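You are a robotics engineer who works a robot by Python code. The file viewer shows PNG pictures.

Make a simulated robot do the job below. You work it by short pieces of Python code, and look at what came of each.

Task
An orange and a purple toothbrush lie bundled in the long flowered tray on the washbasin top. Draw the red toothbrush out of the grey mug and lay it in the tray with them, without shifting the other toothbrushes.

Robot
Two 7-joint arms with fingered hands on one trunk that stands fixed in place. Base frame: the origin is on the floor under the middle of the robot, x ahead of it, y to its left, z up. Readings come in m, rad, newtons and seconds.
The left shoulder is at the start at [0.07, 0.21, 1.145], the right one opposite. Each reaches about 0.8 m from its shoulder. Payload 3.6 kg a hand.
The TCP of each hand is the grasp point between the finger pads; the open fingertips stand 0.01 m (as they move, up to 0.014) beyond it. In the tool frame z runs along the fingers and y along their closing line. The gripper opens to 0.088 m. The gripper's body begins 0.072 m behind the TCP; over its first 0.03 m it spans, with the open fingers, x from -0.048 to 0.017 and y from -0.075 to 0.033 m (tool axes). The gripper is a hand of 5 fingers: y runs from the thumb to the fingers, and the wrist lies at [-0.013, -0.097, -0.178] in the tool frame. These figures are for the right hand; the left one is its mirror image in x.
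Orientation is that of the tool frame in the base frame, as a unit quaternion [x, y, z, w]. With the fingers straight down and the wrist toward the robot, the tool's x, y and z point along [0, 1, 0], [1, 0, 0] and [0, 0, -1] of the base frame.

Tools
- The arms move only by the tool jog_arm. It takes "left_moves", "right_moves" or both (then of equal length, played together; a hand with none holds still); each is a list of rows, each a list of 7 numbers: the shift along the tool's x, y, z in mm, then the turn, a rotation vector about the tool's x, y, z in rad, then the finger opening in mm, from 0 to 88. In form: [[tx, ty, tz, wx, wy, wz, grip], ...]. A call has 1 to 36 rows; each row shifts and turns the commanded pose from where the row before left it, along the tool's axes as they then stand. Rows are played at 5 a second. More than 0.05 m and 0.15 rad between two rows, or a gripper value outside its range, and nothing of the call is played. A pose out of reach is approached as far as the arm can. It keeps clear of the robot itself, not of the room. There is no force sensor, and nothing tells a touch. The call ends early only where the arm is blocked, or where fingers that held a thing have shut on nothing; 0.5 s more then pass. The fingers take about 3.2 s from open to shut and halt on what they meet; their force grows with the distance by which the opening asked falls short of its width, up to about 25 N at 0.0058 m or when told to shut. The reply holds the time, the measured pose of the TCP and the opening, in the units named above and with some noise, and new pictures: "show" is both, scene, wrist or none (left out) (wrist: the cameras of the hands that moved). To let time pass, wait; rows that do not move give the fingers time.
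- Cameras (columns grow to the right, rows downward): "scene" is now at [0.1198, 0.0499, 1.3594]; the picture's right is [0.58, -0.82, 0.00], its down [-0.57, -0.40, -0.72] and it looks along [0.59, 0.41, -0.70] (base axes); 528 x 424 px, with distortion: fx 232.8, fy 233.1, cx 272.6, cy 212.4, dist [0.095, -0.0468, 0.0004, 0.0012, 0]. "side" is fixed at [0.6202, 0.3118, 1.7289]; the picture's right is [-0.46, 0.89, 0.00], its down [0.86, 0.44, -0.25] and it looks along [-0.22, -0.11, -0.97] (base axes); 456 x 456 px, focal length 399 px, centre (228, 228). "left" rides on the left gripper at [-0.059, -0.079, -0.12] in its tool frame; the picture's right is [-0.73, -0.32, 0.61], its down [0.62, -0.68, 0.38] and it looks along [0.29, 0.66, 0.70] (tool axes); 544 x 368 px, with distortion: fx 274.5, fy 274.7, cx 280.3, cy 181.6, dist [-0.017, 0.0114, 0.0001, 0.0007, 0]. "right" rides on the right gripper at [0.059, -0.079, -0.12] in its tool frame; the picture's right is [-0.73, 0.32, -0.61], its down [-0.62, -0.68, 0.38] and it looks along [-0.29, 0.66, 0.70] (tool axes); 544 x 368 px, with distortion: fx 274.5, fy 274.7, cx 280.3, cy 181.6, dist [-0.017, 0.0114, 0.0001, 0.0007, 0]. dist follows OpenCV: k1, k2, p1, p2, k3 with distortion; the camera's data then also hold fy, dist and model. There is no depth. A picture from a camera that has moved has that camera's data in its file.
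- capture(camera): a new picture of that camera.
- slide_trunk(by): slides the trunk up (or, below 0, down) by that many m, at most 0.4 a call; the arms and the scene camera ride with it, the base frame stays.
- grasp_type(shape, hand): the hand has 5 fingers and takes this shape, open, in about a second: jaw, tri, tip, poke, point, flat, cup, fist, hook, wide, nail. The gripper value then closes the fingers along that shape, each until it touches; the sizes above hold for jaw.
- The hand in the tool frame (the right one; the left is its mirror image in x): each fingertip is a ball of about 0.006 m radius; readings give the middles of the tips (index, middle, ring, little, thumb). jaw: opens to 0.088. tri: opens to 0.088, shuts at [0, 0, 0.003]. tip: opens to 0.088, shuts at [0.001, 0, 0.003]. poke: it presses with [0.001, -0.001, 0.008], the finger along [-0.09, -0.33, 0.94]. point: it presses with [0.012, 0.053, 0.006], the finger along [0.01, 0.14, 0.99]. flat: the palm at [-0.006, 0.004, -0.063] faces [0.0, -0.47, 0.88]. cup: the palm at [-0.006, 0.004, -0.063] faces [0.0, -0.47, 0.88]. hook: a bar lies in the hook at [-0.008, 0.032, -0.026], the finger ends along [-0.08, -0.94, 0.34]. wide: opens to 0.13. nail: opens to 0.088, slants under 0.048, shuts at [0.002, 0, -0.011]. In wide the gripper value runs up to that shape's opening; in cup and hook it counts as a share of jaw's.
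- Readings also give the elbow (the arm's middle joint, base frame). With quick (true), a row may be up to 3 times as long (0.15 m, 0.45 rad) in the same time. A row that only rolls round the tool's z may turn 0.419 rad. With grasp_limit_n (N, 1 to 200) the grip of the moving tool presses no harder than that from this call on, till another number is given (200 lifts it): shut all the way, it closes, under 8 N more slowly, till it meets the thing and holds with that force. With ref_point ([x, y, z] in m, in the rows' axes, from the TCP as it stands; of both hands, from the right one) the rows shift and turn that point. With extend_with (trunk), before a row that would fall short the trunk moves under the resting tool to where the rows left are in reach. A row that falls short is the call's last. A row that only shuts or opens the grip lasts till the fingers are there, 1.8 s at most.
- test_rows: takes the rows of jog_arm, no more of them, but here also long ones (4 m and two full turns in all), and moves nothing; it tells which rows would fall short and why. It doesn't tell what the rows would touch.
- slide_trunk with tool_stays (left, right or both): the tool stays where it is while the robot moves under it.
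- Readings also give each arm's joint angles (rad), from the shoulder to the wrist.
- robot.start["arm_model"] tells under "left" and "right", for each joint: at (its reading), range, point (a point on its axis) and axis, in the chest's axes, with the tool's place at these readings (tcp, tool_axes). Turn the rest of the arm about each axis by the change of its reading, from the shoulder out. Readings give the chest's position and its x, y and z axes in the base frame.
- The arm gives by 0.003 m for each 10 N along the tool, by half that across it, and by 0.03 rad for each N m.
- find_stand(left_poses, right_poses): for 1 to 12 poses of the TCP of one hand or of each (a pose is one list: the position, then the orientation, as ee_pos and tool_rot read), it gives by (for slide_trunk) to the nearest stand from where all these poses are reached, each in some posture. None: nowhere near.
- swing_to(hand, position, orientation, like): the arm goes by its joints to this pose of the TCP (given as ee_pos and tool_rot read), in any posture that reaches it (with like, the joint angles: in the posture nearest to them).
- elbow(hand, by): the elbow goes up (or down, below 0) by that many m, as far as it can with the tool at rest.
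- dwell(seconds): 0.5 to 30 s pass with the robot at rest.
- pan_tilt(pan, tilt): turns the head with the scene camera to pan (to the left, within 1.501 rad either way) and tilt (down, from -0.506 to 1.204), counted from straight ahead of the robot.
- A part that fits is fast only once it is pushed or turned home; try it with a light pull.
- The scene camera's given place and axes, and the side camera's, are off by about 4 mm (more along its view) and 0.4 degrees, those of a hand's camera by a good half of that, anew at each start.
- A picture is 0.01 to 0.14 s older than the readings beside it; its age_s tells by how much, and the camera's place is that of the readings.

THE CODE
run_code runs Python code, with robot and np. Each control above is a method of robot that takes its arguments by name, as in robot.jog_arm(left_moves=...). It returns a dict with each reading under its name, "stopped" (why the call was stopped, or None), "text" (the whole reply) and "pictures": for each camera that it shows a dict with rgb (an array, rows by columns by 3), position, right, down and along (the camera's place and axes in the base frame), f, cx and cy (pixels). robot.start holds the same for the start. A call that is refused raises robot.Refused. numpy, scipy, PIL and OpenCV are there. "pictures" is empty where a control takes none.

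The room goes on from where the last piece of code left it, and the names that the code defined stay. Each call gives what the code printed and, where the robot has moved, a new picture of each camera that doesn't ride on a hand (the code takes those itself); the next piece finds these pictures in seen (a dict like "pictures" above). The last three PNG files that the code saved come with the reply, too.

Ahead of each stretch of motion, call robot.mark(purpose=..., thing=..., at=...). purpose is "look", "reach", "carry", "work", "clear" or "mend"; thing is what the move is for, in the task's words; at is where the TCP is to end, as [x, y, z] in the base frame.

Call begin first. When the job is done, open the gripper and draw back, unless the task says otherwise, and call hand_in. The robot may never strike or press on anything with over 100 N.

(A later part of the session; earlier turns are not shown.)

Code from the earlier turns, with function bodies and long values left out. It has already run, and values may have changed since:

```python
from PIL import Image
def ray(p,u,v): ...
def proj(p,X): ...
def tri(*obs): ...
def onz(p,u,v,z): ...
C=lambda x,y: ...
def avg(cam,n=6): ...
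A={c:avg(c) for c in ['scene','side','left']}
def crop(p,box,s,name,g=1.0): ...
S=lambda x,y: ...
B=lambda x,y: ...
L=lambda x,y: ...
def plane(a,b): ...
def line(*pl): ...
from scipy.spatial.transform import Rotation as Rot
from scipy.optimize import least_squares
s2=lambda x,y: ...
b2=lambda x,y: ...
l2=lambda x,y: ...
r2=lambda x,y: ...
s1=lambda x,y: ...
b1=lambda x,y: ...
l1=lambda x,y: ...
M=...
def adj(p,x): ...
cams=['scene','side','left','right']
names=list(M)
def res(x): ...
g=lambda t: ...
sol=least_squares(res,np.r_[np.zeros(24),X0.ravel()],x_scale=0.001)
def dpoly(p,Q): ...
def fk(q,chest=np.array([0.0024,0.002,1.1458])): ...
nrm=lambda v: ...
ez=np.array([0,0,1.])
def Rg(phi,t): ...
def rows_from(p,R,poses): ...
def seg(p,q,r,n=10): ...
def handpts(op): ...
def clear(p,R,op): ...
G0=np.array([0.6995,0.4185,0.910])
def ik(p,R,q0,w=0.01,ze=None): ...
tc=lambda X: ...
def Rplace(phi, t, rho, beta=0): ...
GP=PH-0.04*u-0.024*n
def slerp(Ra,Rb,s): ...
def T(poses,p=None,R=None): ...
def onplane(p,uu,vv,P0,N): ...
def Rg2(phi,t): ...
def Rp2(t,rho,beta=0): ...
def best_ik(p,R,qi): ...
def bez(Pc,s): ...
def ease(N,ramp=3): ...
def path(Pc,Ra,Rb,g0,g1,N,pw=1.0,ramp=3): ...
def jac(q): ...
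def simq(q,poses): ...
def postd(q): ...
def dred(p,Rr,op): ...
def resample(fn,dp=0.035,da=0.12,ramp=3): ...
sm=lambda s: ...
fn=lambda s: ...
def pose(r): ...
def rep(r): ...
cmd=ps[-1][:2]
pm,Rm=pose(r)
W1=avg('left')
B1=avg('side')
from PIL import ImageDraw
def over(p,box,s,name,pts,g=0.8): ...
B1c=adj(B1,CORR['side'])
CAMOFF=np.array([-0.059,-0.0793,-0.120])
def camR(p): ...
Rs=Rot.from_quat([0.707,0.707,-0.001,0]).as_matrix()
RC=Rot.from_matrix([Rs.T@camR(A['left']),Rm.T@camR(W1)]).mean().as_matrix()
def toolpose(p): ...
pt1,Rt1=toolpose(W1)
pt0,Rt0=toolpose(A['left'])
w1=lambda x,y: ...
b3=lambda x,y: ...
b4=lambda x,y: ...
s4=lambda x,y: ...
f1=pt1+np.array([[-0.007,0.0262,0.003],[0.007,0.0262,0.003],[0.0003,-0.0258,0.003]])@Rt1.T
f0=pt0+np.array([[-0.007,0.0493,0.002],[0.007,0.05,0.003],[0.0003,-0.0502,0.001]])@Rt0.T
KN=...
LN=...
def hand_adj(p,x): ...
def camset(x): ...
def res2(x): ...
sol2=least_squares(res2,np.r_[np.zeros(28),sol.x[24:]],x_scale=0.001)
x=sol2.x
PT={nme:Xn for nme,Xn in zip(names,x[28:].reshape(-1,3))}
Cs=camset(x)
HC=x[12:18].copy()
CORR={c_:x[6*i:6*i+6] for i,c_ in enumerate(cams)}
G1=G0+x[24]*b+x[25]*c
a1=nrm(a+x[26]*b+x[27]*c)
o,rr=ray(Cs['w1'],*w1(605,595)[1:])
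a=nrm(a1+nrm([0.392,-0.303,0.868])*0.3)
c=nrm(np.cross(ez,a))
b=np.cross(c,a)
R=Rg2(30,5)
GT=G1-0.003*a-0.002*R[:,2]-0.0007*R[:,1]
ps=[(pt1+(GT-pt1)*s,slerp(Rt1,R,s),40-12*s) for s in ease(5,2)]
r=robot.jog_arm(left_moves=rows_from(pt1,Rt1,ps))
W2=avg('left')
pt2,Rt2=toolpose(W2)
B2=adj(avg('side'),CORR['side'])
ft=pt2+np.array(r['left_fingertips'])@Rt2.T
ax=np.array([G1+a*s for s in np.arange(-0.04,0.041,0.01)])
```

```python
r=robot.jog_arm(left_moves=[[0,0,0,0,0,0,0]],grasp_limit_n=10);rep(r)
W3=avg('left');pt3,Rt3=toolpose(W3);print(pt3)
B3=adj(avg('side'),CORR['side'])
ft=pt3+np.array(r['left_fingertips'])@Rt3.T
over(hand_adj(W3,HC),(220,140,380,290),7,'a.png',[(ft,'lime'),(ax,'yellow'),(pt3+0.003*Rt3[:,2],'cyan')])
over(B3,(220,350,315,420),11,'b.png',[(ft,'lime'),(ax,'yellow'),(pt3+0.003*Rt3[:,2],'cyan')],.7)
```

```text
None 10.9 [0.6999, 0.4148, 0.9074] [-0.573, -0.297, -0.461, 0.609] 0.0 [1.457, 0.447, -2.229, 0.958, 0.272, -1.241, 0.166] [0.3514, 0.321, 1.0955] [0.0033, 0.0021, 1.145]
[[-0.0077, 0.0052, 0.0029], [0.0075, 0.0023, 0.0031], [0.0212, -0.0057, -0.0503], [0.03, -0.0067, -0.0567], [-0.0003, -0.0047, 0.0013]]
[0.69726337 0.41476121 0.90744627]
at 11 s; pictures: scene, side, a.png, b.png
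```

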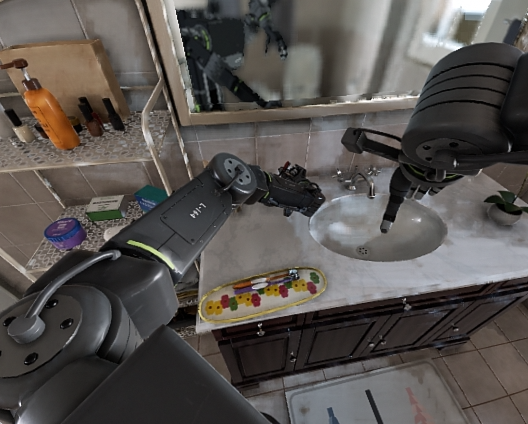

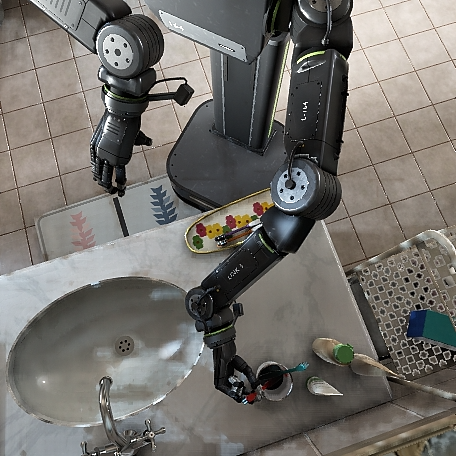

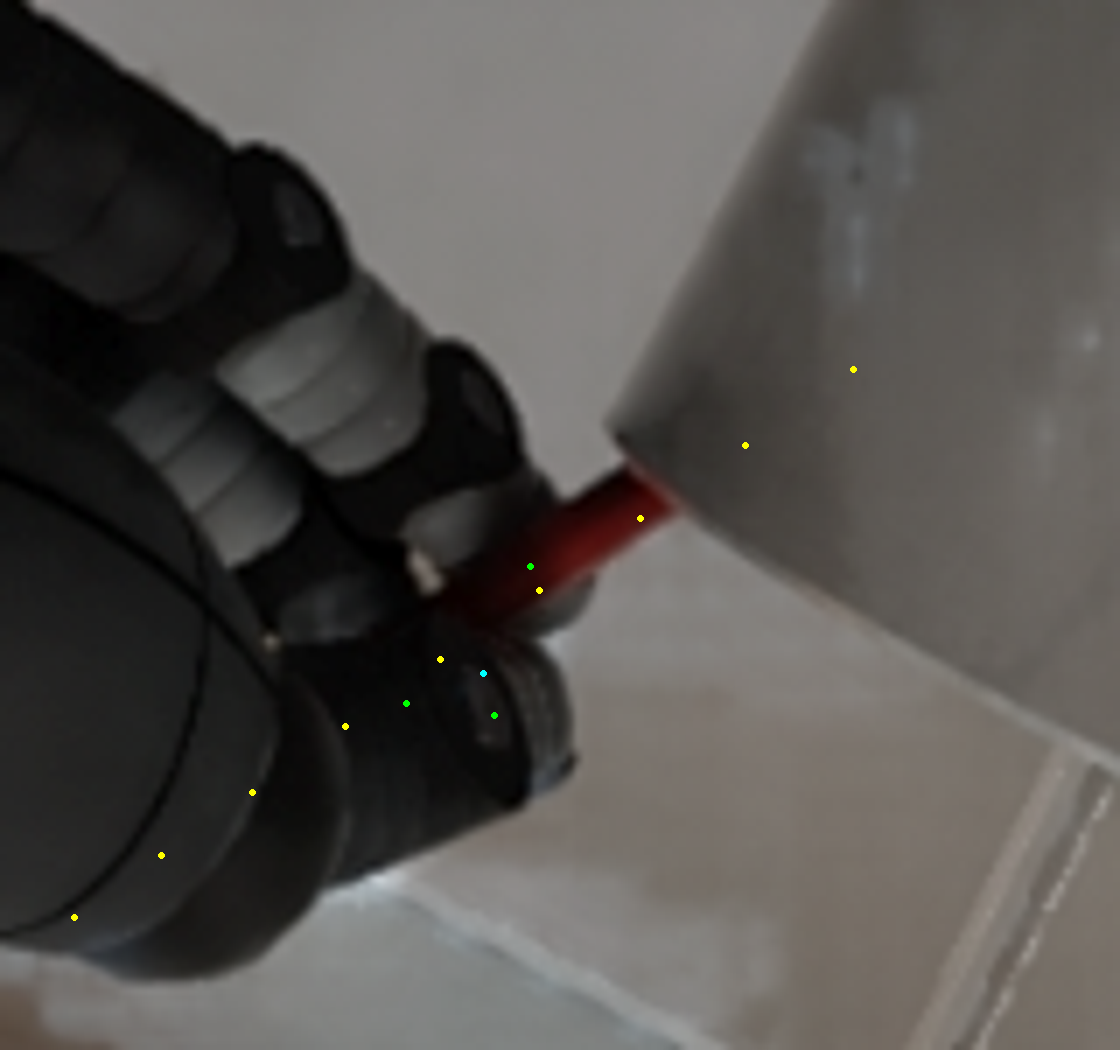

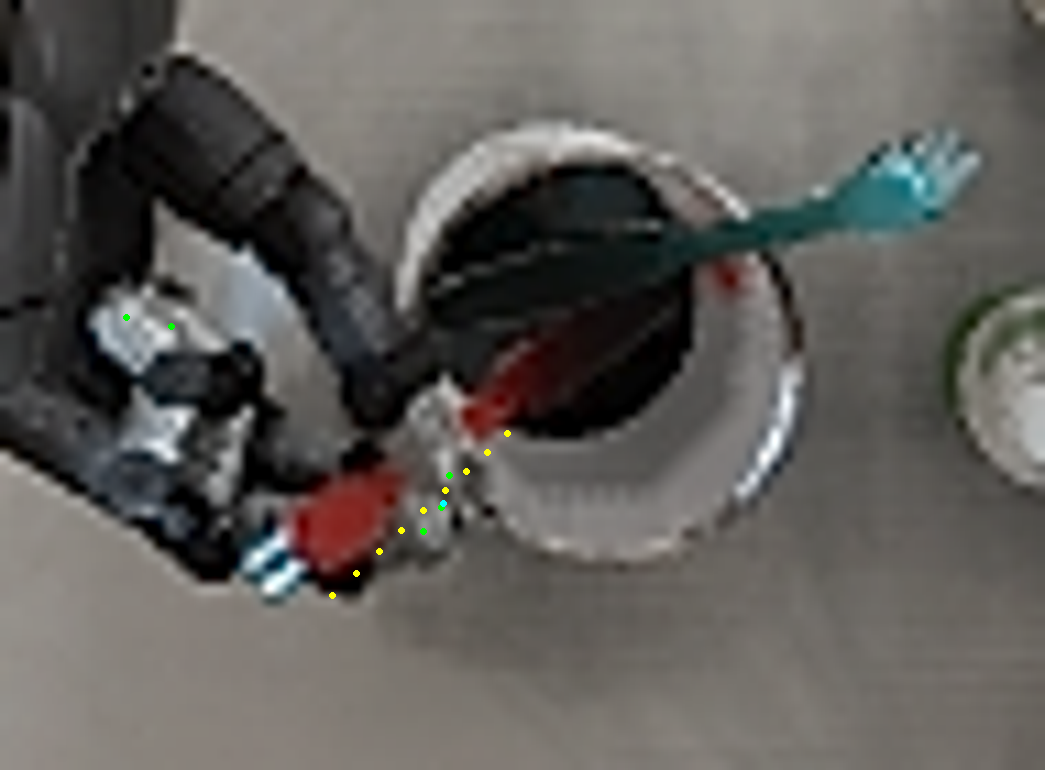

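```python
W3c=hand_adj(W3,HC)
w3=lambda x,y:(W3c,220+x/7-.5,140+y/7-.5)
bb=lambda x,y:(B3,220+x/11-.5,350+y/11-.5)
def line2(pa,pb,pt,Rt):
    d=nrm(np.cross(pa[0],pb[0]));d*=np.sign(d@Rt[:,0])
    X=np.linalg.solve(np.array([pa[0],pb[0],Rt[:,0]]),[pa[1],pb[1],Rt[:,0]@pt]);return Rt.T@(X-pt),Rt.T@d
print(line2(plane(w3(655,488),w3(475,612)),plane(bb(340,513),bb(520,388)),pt3,Rt3))
for nm,ob,xt in [('iPIP',w3(298,213),-0.0135),('iDIP',w3(484,398),-0.0135),('itip',w3(535,578),-0.0075),('tIP',w3(475,700),-0.0075),('tIP',bb(375,393),0.007),('ttip',bb(432,470),0.0),('mDIP',bb(340,570),0.013),('mPIP',bb(210,555),0.013),('mtip',bb(422,530),0.007)]:
    X=onplane(*ob,pt3+xt*Rt3[:,0],Rt3[:,0]);print(nm,(Rt3.T@(X-pt3)).round(4))
crop(W3,(235,175,335,275),11,'a.png',.45)
crop(B3,(225,370,280,415),18,'b.png',.55)
crop(W3,(0,0,544,368),2,'c.png',.6)
```

```text
(array([ 2.72786602e-16, -4.12375581e-04, -5.69102270e-03]), array([ 0.9893161 , -0.02368424, -0.14384959]))
iPIP [-0.0135  0.027  -0.0225]
iDIP [-0.0135  0.0156 -0.0046]
itip [-0.0075  0.0043  0.0032]
tIP [-0.0075 -0.0129 -0.015 ]
tIP [ 0.007  -0.0122 -0.0164]
ttip [-0.     -0.0036 -0.0016]
mDIP [ 0.013   0.015  -0.0048]
mPIP [ 0.013   0.0289 -0.0245]
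mtip [0.007  0.0026 0.0027]
at 11 s; pictures: a.png, b.png, c.png
```

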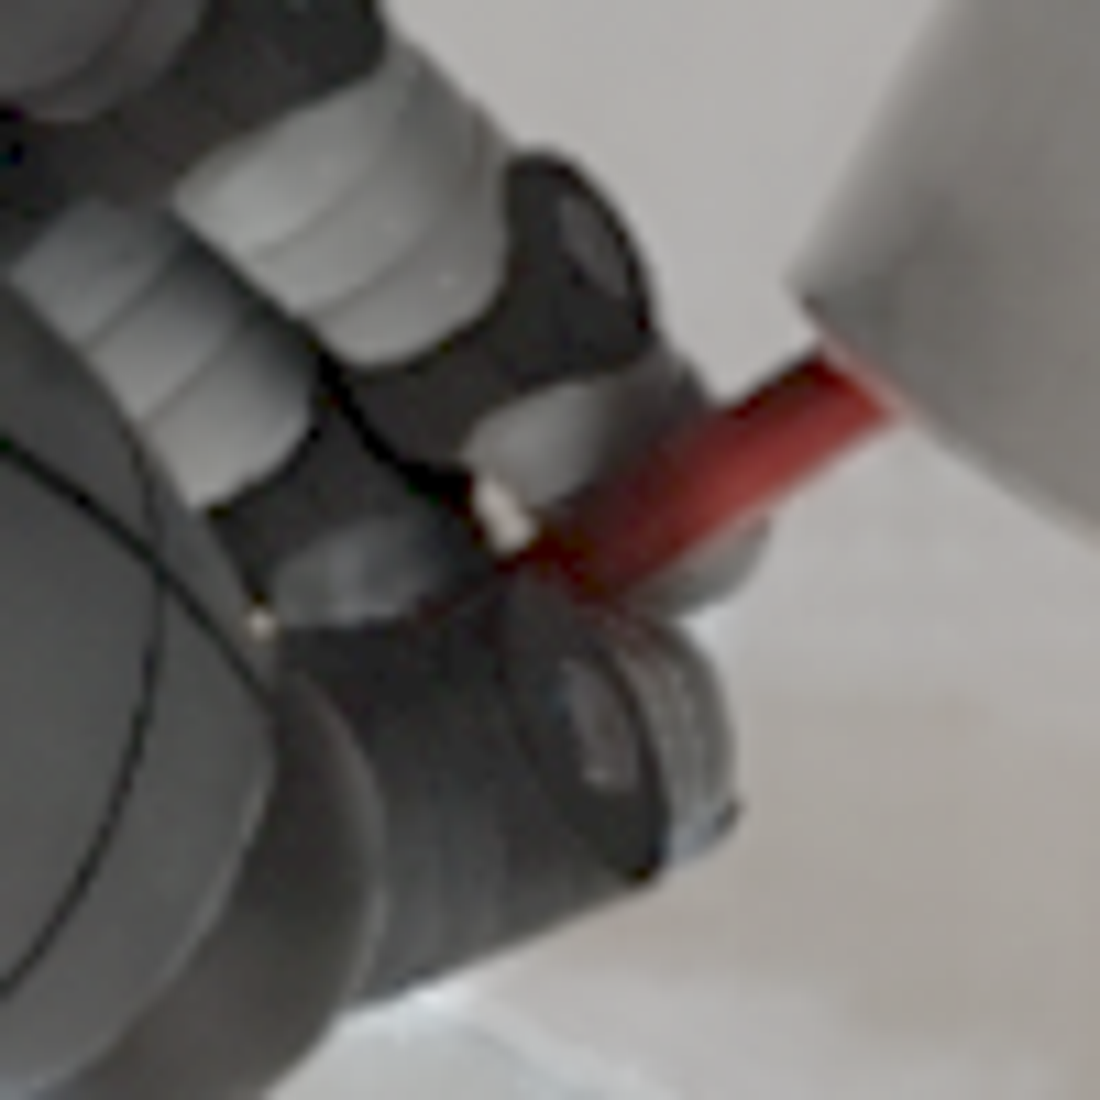

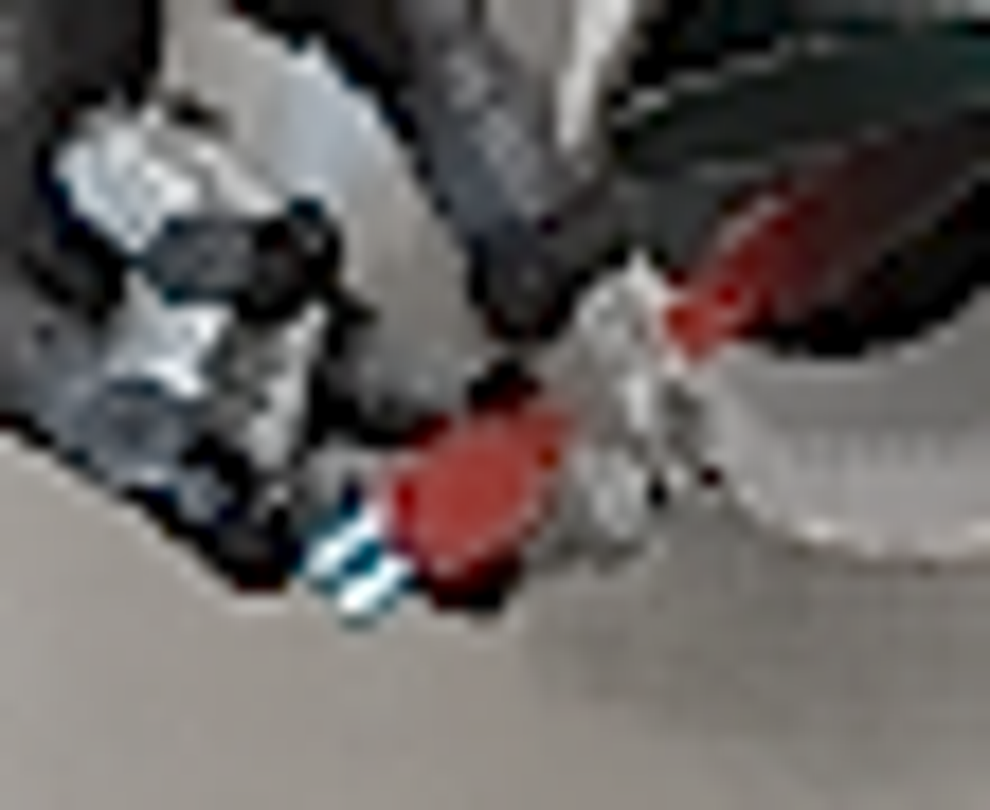

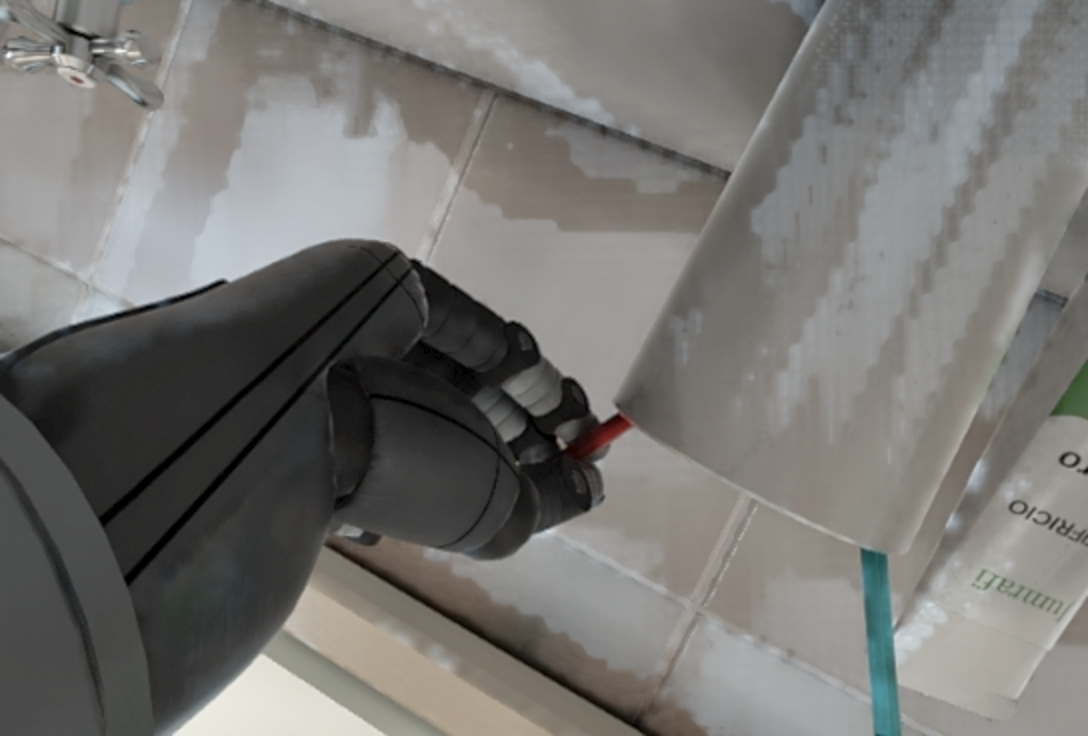

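```python
def side_by(ps_,box,s,name,g=0.7):
    ims=[]
    for p in ps_:
        crop(p,box,s,'t.png',g);ims.append(np.array(Image.open('t.png')))
    import os;os.remove('t.png')
    Image.fromarray(np.concatenate(ims,1)).save(name)
side_by([W2,W3],(290,0,544,368),3,'a.png')
side_by([A['side'],B2,B3],(245,352,315,402),8,'b.png')
d=np.stack([W2['rgb'].mean(2),W3['rgb'].mean(2),W3['rgb'].mean(2)],2).astype(np.uint8);crop(d,(250,0,544,368),3,'c.png',.7)
```

```text
at 11 s; pictures: a.png, b.png, c.png
```

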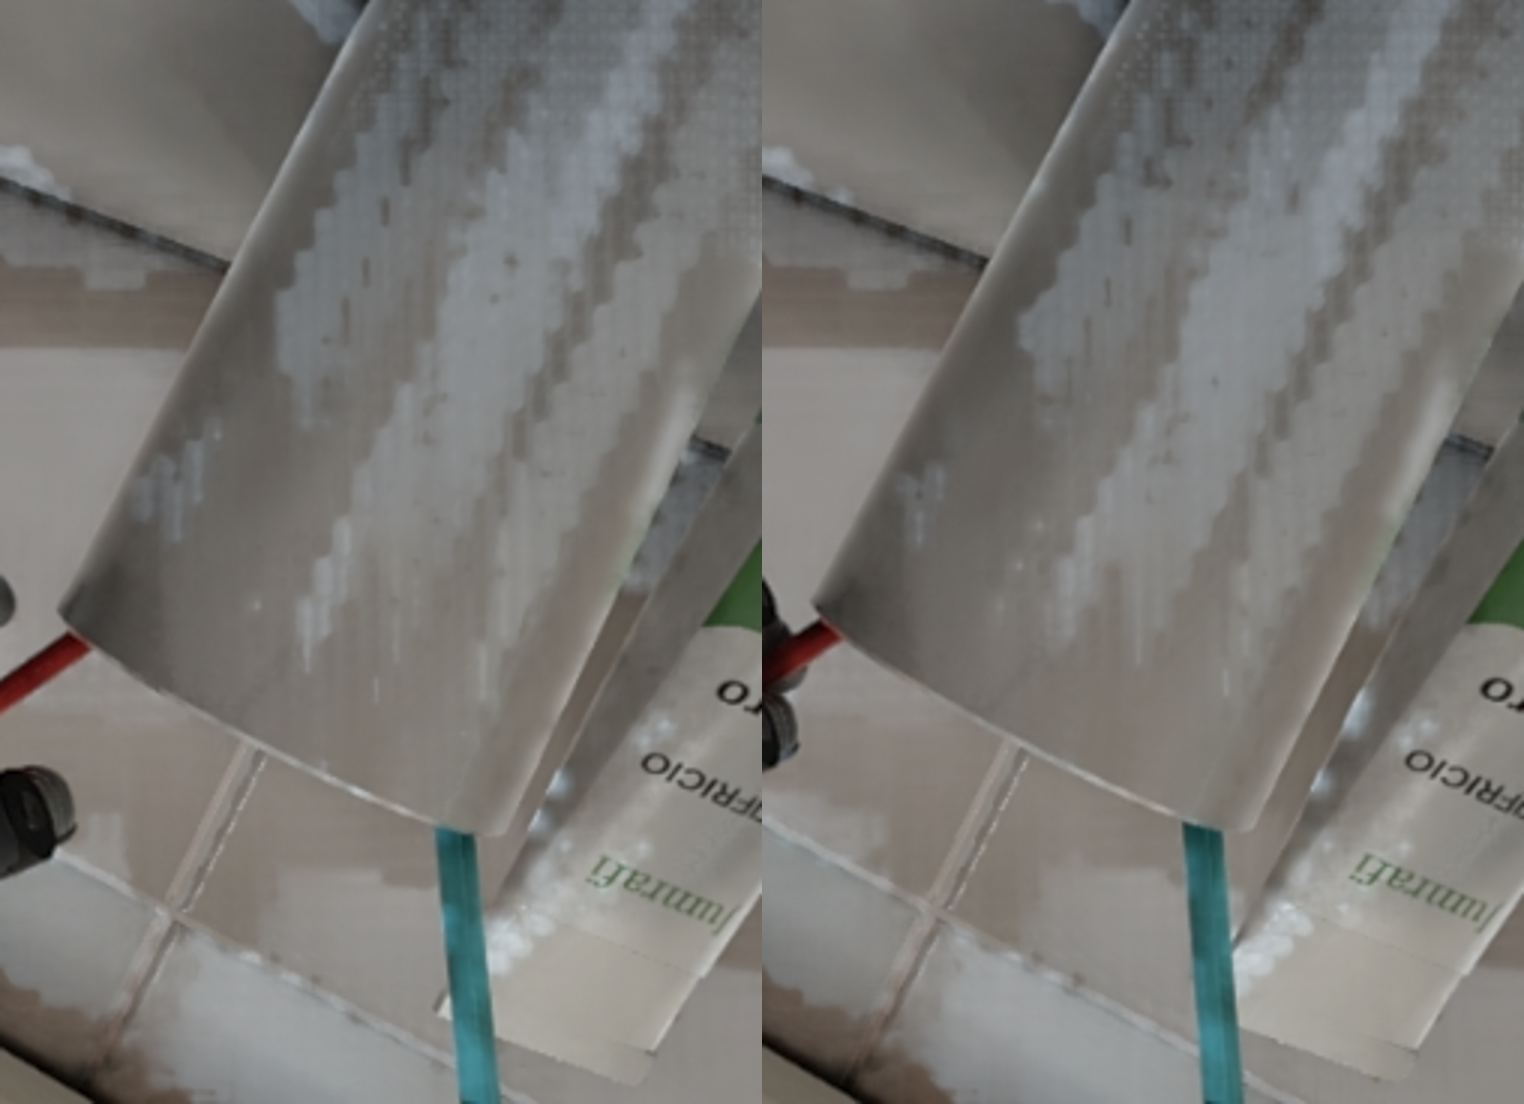

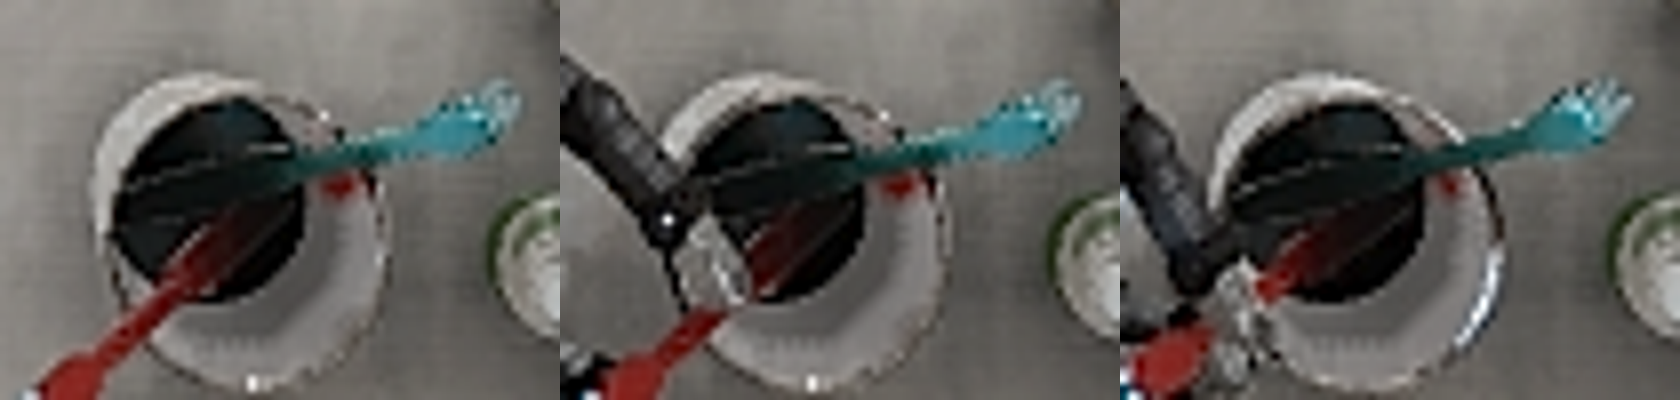

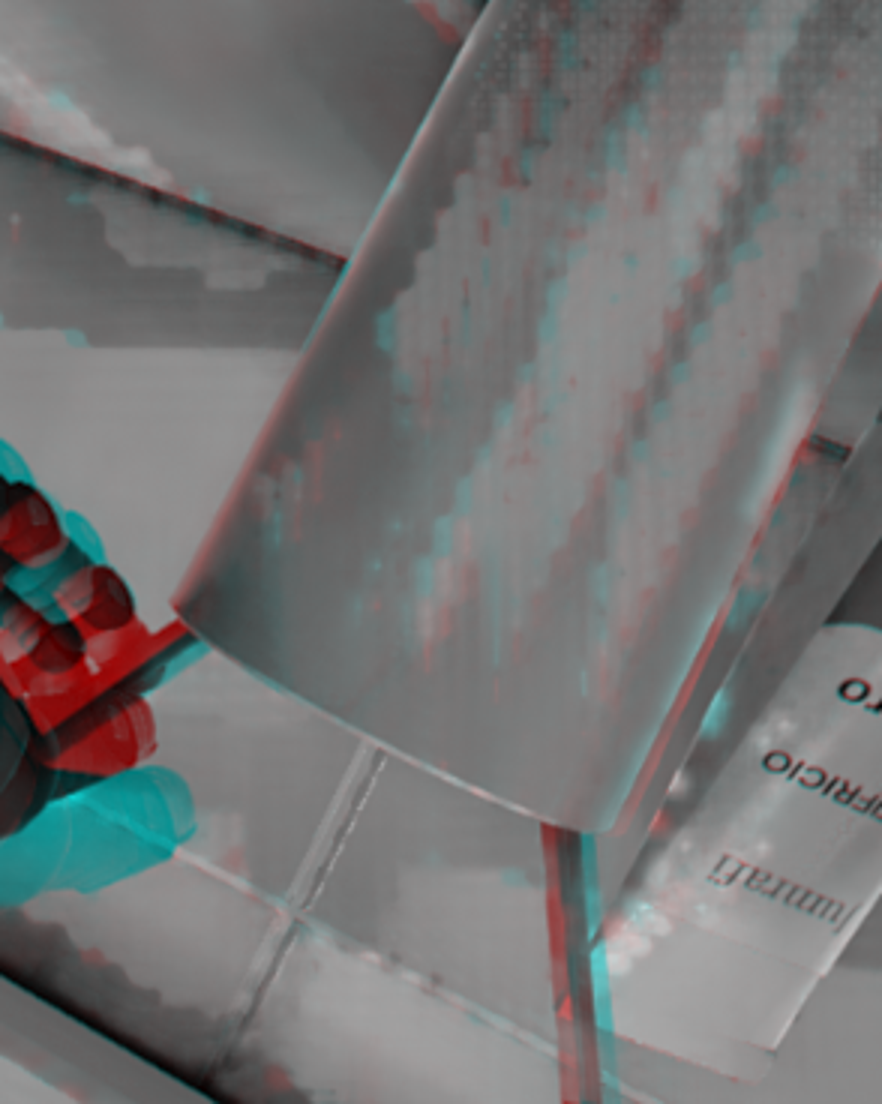

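```python
a3=Rt3@nrm([0.9893,-0.0237,-0.1438]);print(a3)
d=0.028*nrm(a3+0.8*ez)+0.003*c
ps=[(pt3+d*s,Rt3,0) for s in ease(5,3)]
robot.mark(purpose="carry",thing="red toothbrush",at=[float(v) for v in GP])
r=robot.jog_arm(left_moves=rows_from(pt3,Rt3,ps));rep(r)
W4=avg('left');pt4,Rt4=toolpose(W4);print(pt4)
B4=adj(avg('side'),CORR['side'])
axt=np.array([np.array([0,-0.0004,-0.0057])+nrm([0.9893,-0.0237,-0.1438])*s for s in np.arange(-0.14,0.041,0.01)])
ft=pt4+np.array(r['left_fingertips'])@Rt4.T
over(hand_adj(W4,HC),(220,80,544,368),4,'a.png',[(ft,'lime'),(pt4+axt@Rt4.T,'yellow')])
over(B4,(220,350,315,420),11,'b.png',[(ft,'lime'),(pt4+axt@Rt4.T,'yellow')],.7)
side_by([A['side'],B4],(245,352,315,402),10,'c.png')
```

```text
[ 0.34956601 -0.35688519  0.86627742]
None 12.6 [0.7052, 0.4119, 0.9343] [-0.573, -0.296, -0.46, 0.61] 0.0 [1.506, 0.457, -2.208, 0.986, 0.288, -1.248, 0.112] [0.3524, 0.3255, 1.1092] [0.0035, 0.0023, 1.145]
[[-0.0064, 0.0044, 0.0019], [0.0061, 0.0015, 0.0019], [0.021, -0.0037, -0.0555], [0.0307, -0.0036, -0.0602], [-0.0006, -0.0018, 0.0011]]
[0.70416824 0.41166517 0.93262194]
at 13 s; pictures: scene, side, a.png, b.png, c.png
```

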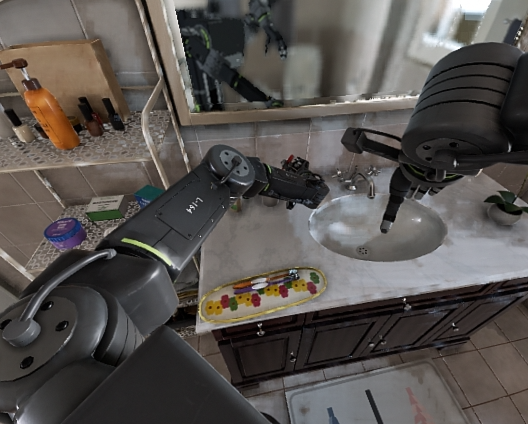

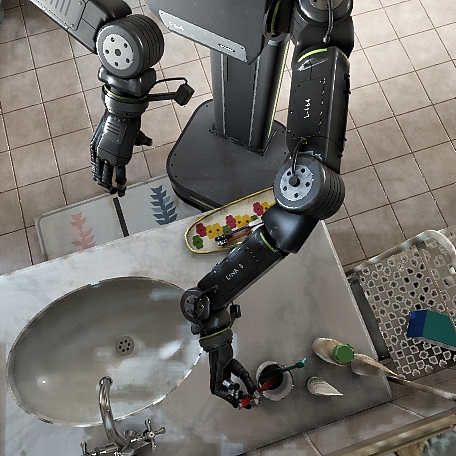

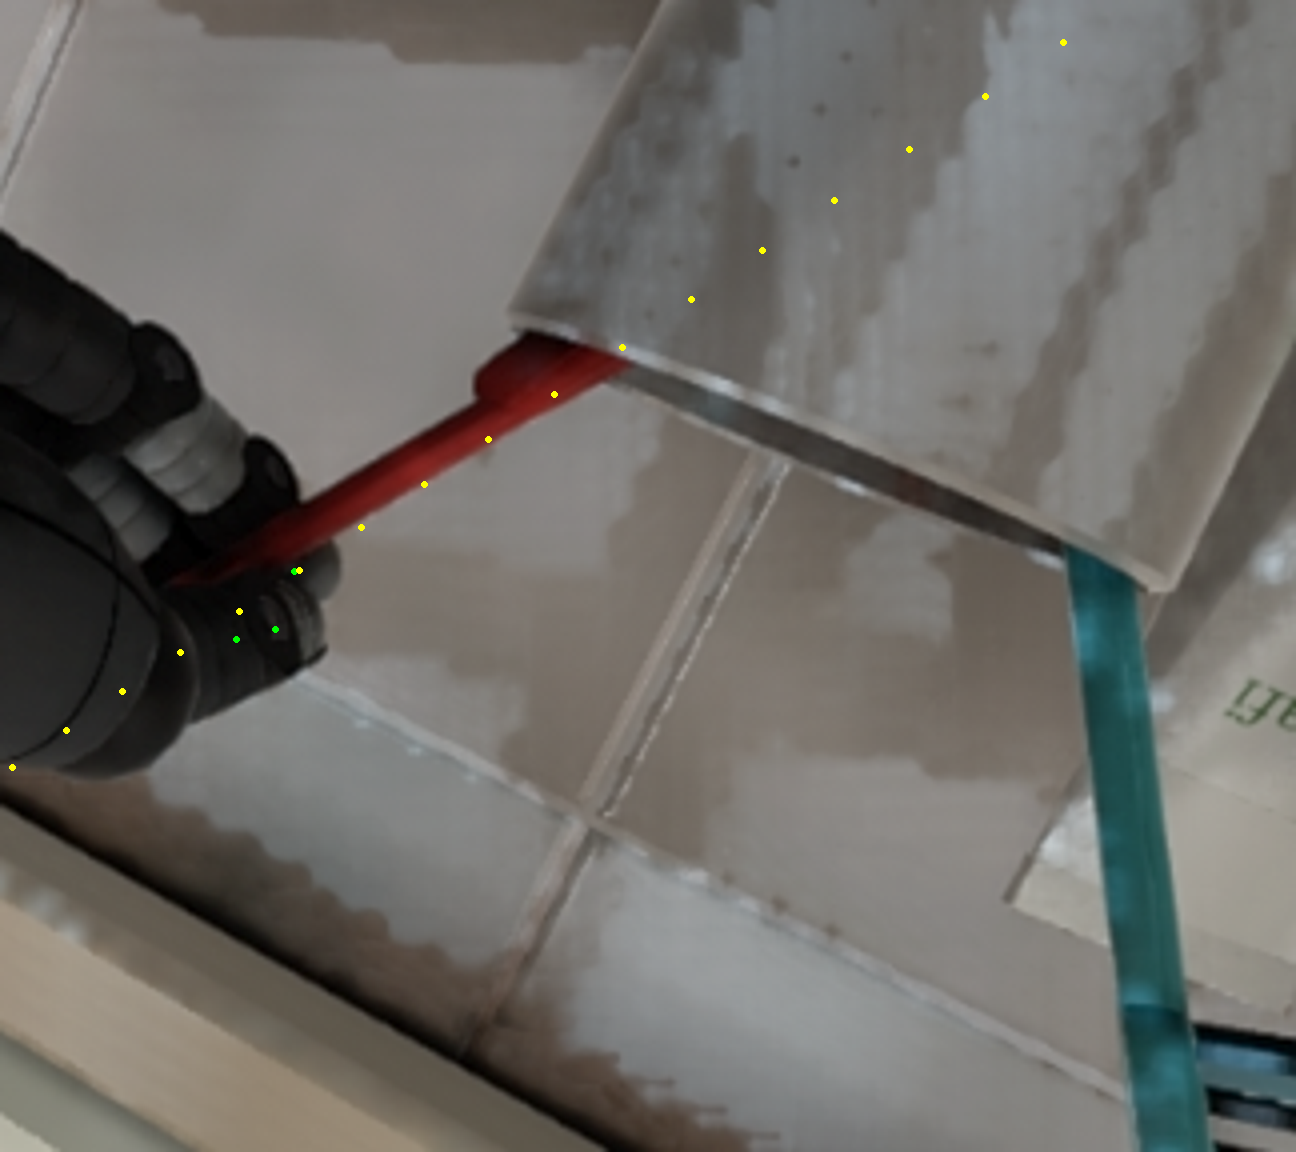

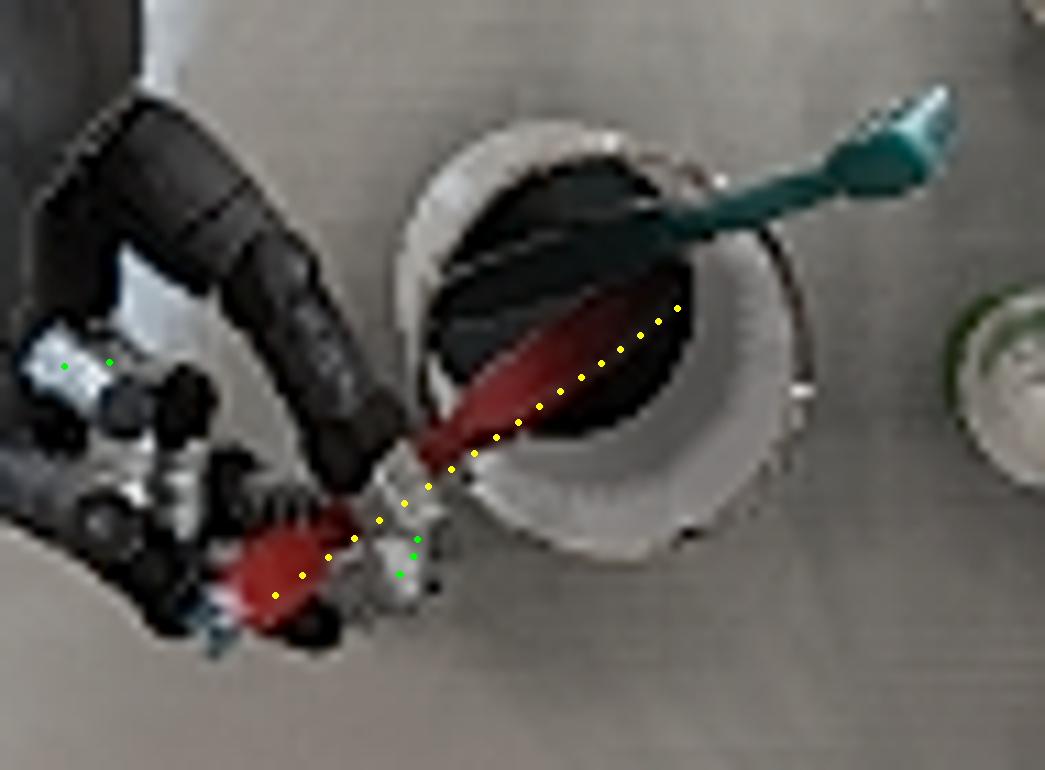

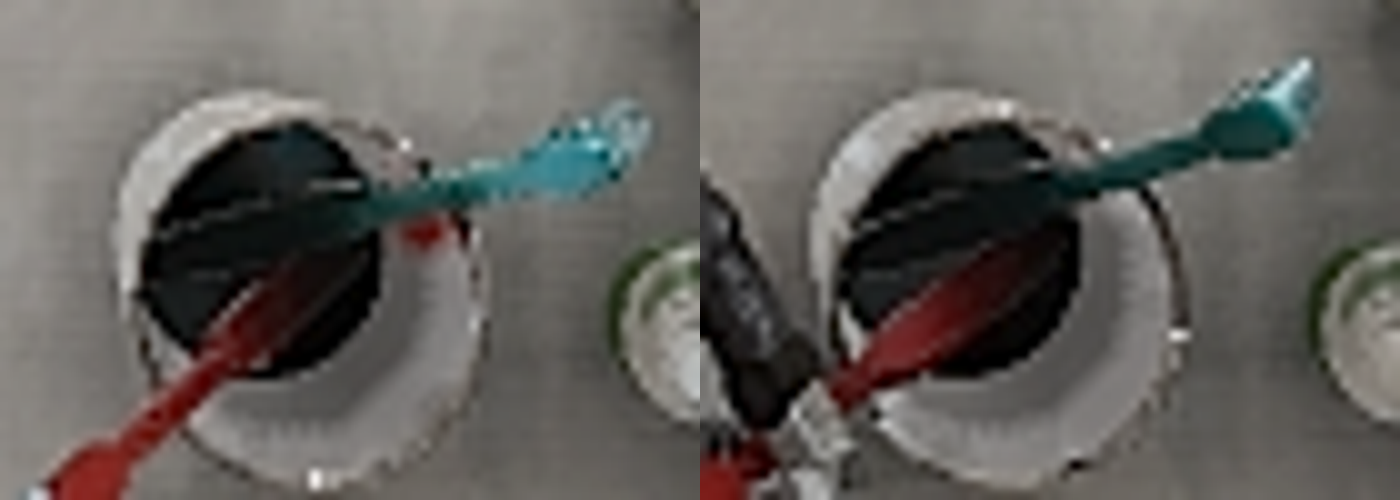

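```python
W4c=hand_adj(W4,HC)
w4=lambda x,y:(W4c,220+x/4-.5,80+y/4-.5)
bb=lambda x,y:(B4,220+x/11-.5,350+y/11-.5)
X4,d4=line2(plane(w4(310,524),w4(470,428)),plane(bb(275,571),bb(600,328)),pt4,Rt4);print(X4,d4)
MUG=PT['rim'].copy();um=np.cross(c,ez)
mc=lambda X:np.round([(X-MUG)@um,(X-MUG)@c,X[2]],4)
for s in [0.04,0,-0.04,-0.08,-0.11,-0.138]: print(s,mc(pt4+Rt4@(X4+d4*s)))
pa=plane(w4(1102,580),w4(1175,1130));pb=plane(bb(830,177),bb(450,305))
d=nrm(np.cross(pa[0],pb[0]))
b0=lambda x,y:(Cs['side'],235+x/12-.5,350+y/12-.5)
pa0=plane((Cs['w1'],935/2-.5,530/2-.5),(Cs['w1'],956/2-.5,730/2-.5));pb0=plane(b0(750,235),b0(310,333))
for z in [0.79,0.83,0.86,0.885,0.94]:
    print('teal',mc(np.linalg.solve(np.array([pa0[0],pb0[0],ez]),[pa0[1],pb0[1],z])),mc(np.linalg.solve(np.array([pa[0],pb[0],ez]),[pa[1],pb[1],z])))
crop(W4,(235,160,385,280),8,'a.png',.5)
crop(B4,(222,372,280,420),18,'b.png',.6)
S4=avg('scene');crop(S4,(270,145,335,205),15,'c.png',.6)
```

```text
[-8.93197613e-17  2.73778914e-03 -1.03964746e-02] [ 0.98723726  0.05223146 -0.15044756]
0.04 [ 0.0767 -0.0023  0.963 ]
0 [ 0.0545 -0.0013  0.9297]
-0.04 [ 3.230e-02 -3.000e-04  8.965e-01]
-0.08 [1.010e-02 7.000e-04 8.632e-01]
-0.11 [-0.0066  0.0014  0.8383]
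-0.138 [-0.0221  0.0021  0.815 ]
teal [ 0.0226 -0.0076  0.79  ] [ 0.0223 -0.0073  0.79  ]
teal [ 6.0e-04 -7.6e-03  8.3e-01] [ 2.0e-04 -9.7e-03  8.3e-01]
teal [-0.0159 -0.0077  0.86  ] [-0.0164 -0.0116  0.86  ]
teal [-0.0297 -0.0077  0.885 ] [-0.0302 -0.0131  0.885 ]
teal [-0.0599 -0.0078  0.94  ] [-0.0606 -0.0164  0.94  ]
at 13 s; pictures: a.png, b.png, c.png
```

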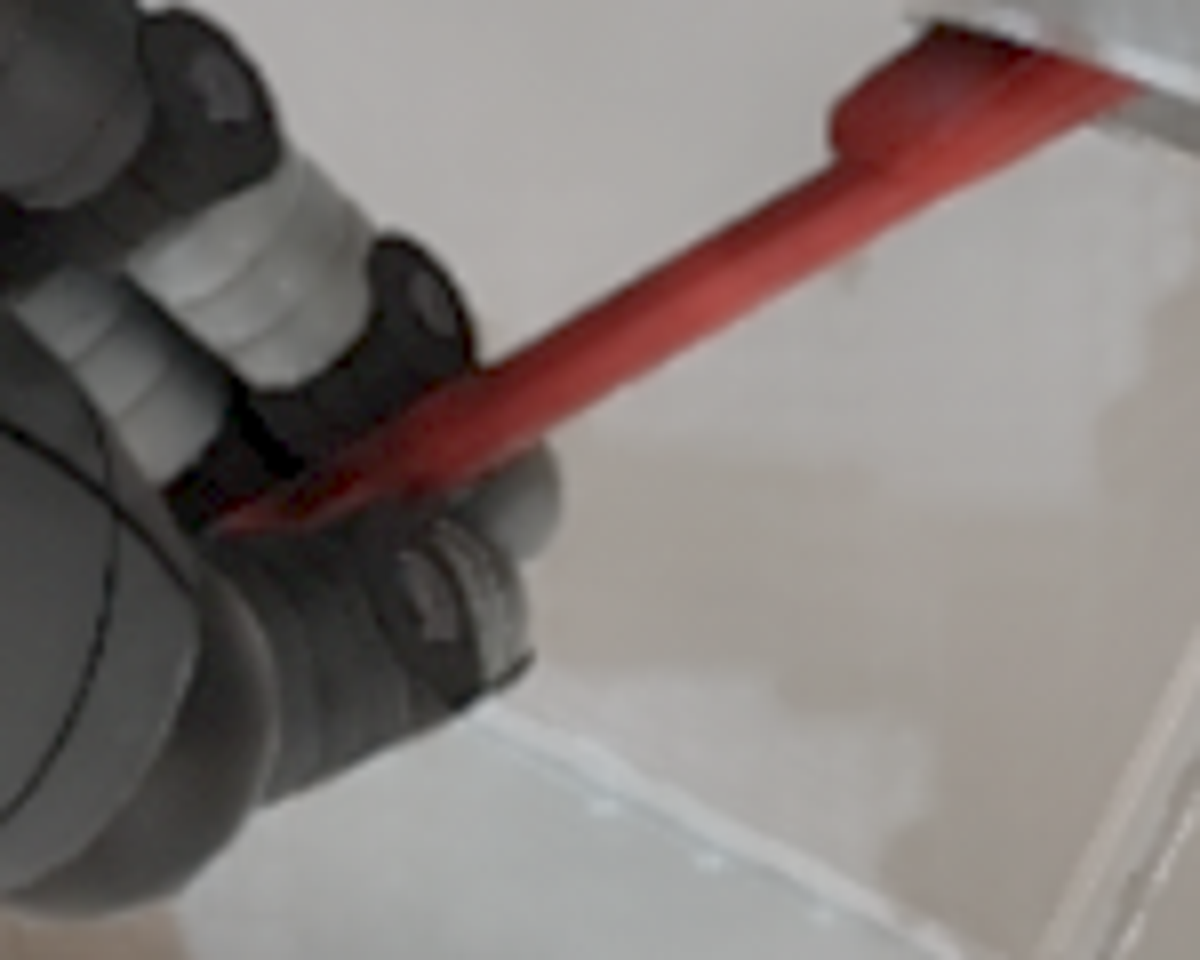

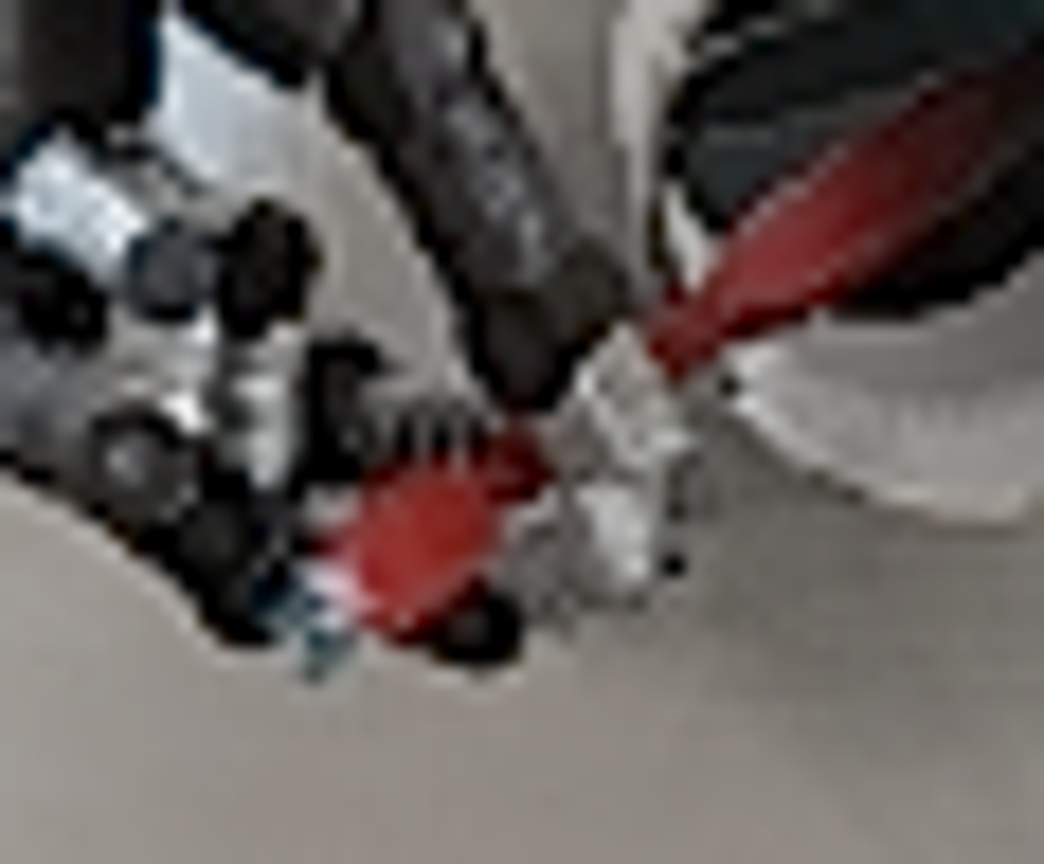

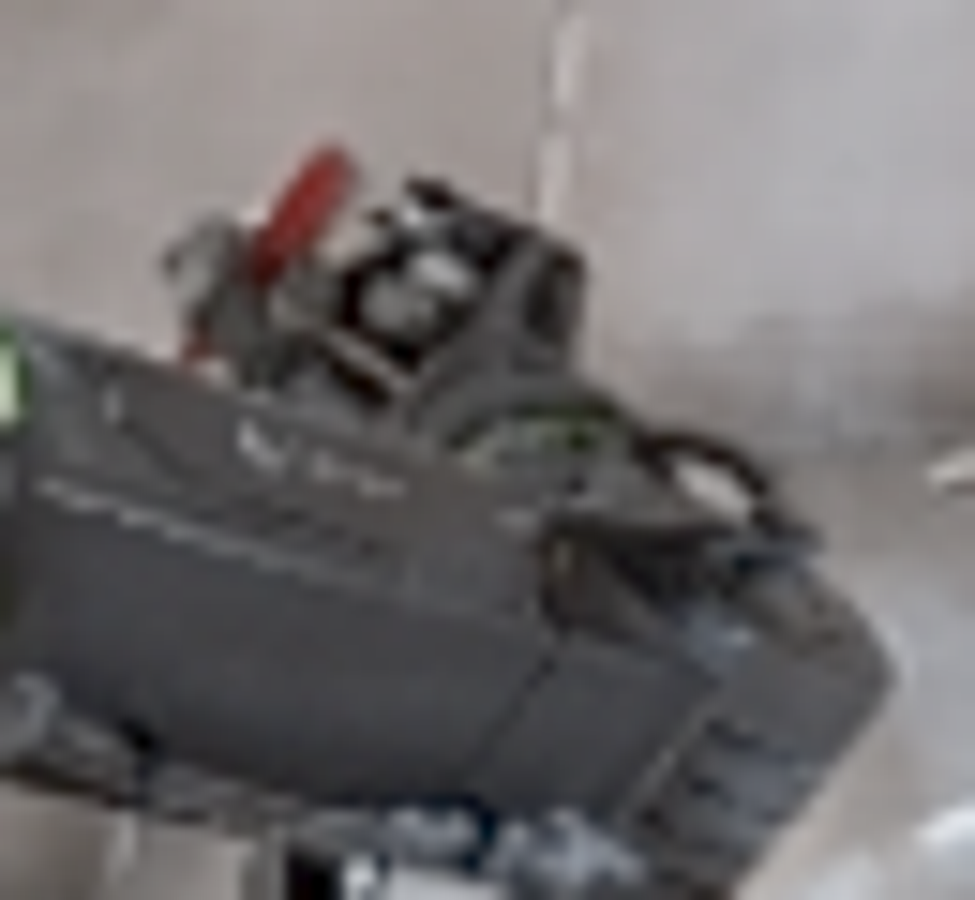

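```python
ps=[(pt4+0.006*c*min(1,s*1.8)+(0.022*ez+0.006*um)*s,Rt4,0) for s in ease(5,3)]
r=robot.jog_arm(left_moves=rows_from(pt4,Rt4,ps));rep(r)
W5=avg('left');pt5,Rt5=toolpose(W5);print(pt5)
B5=adj(avg('side'),CORR['side'])
axt=np.array([X4+d4*s for s in np.arange(-0.14,0.041,0.01)])
ft=pt5+np.array(r['left_fingertips'])@Rt5.T
over(hand_adj(W5,HC),(220,80,544,368),4,'a.png',[(ft,'lime'),(pt5+axt@Rt5.T,'yellow')])
over(B5,(220,350,315,420),11,'b.png',[(ft,'lime'),(pt5+axt@Rt5.T,'yellow')],.7)
side_by([W4,W5],(235,150,385,280),5,'c.png',.55)
```

```text
None 13.9 [0.7157, 0.4124, 0.9555] [-0.573, -0.296, -0.46, 0.61] 0.0 [1.538, 0.459, -2.189, 0.976, 0.305, -1.23, 0.063] [0.3527, 0.3253, 1.1181] [0.0036, 0.0022, 1.145]
[[-0.0064, 0.0044, 0.0019], [0.0061, 0.0015, 0.0019], [0.021, -0.0037, -0.0555], [0.0307, -0.0036, -0.0602], [-0.0006, -0.0018, 0.0011]]
[0.71433209 0.41156717 0.95602394]
at 14 s; pictures: scene, side, a.png, b.png, c.png
```

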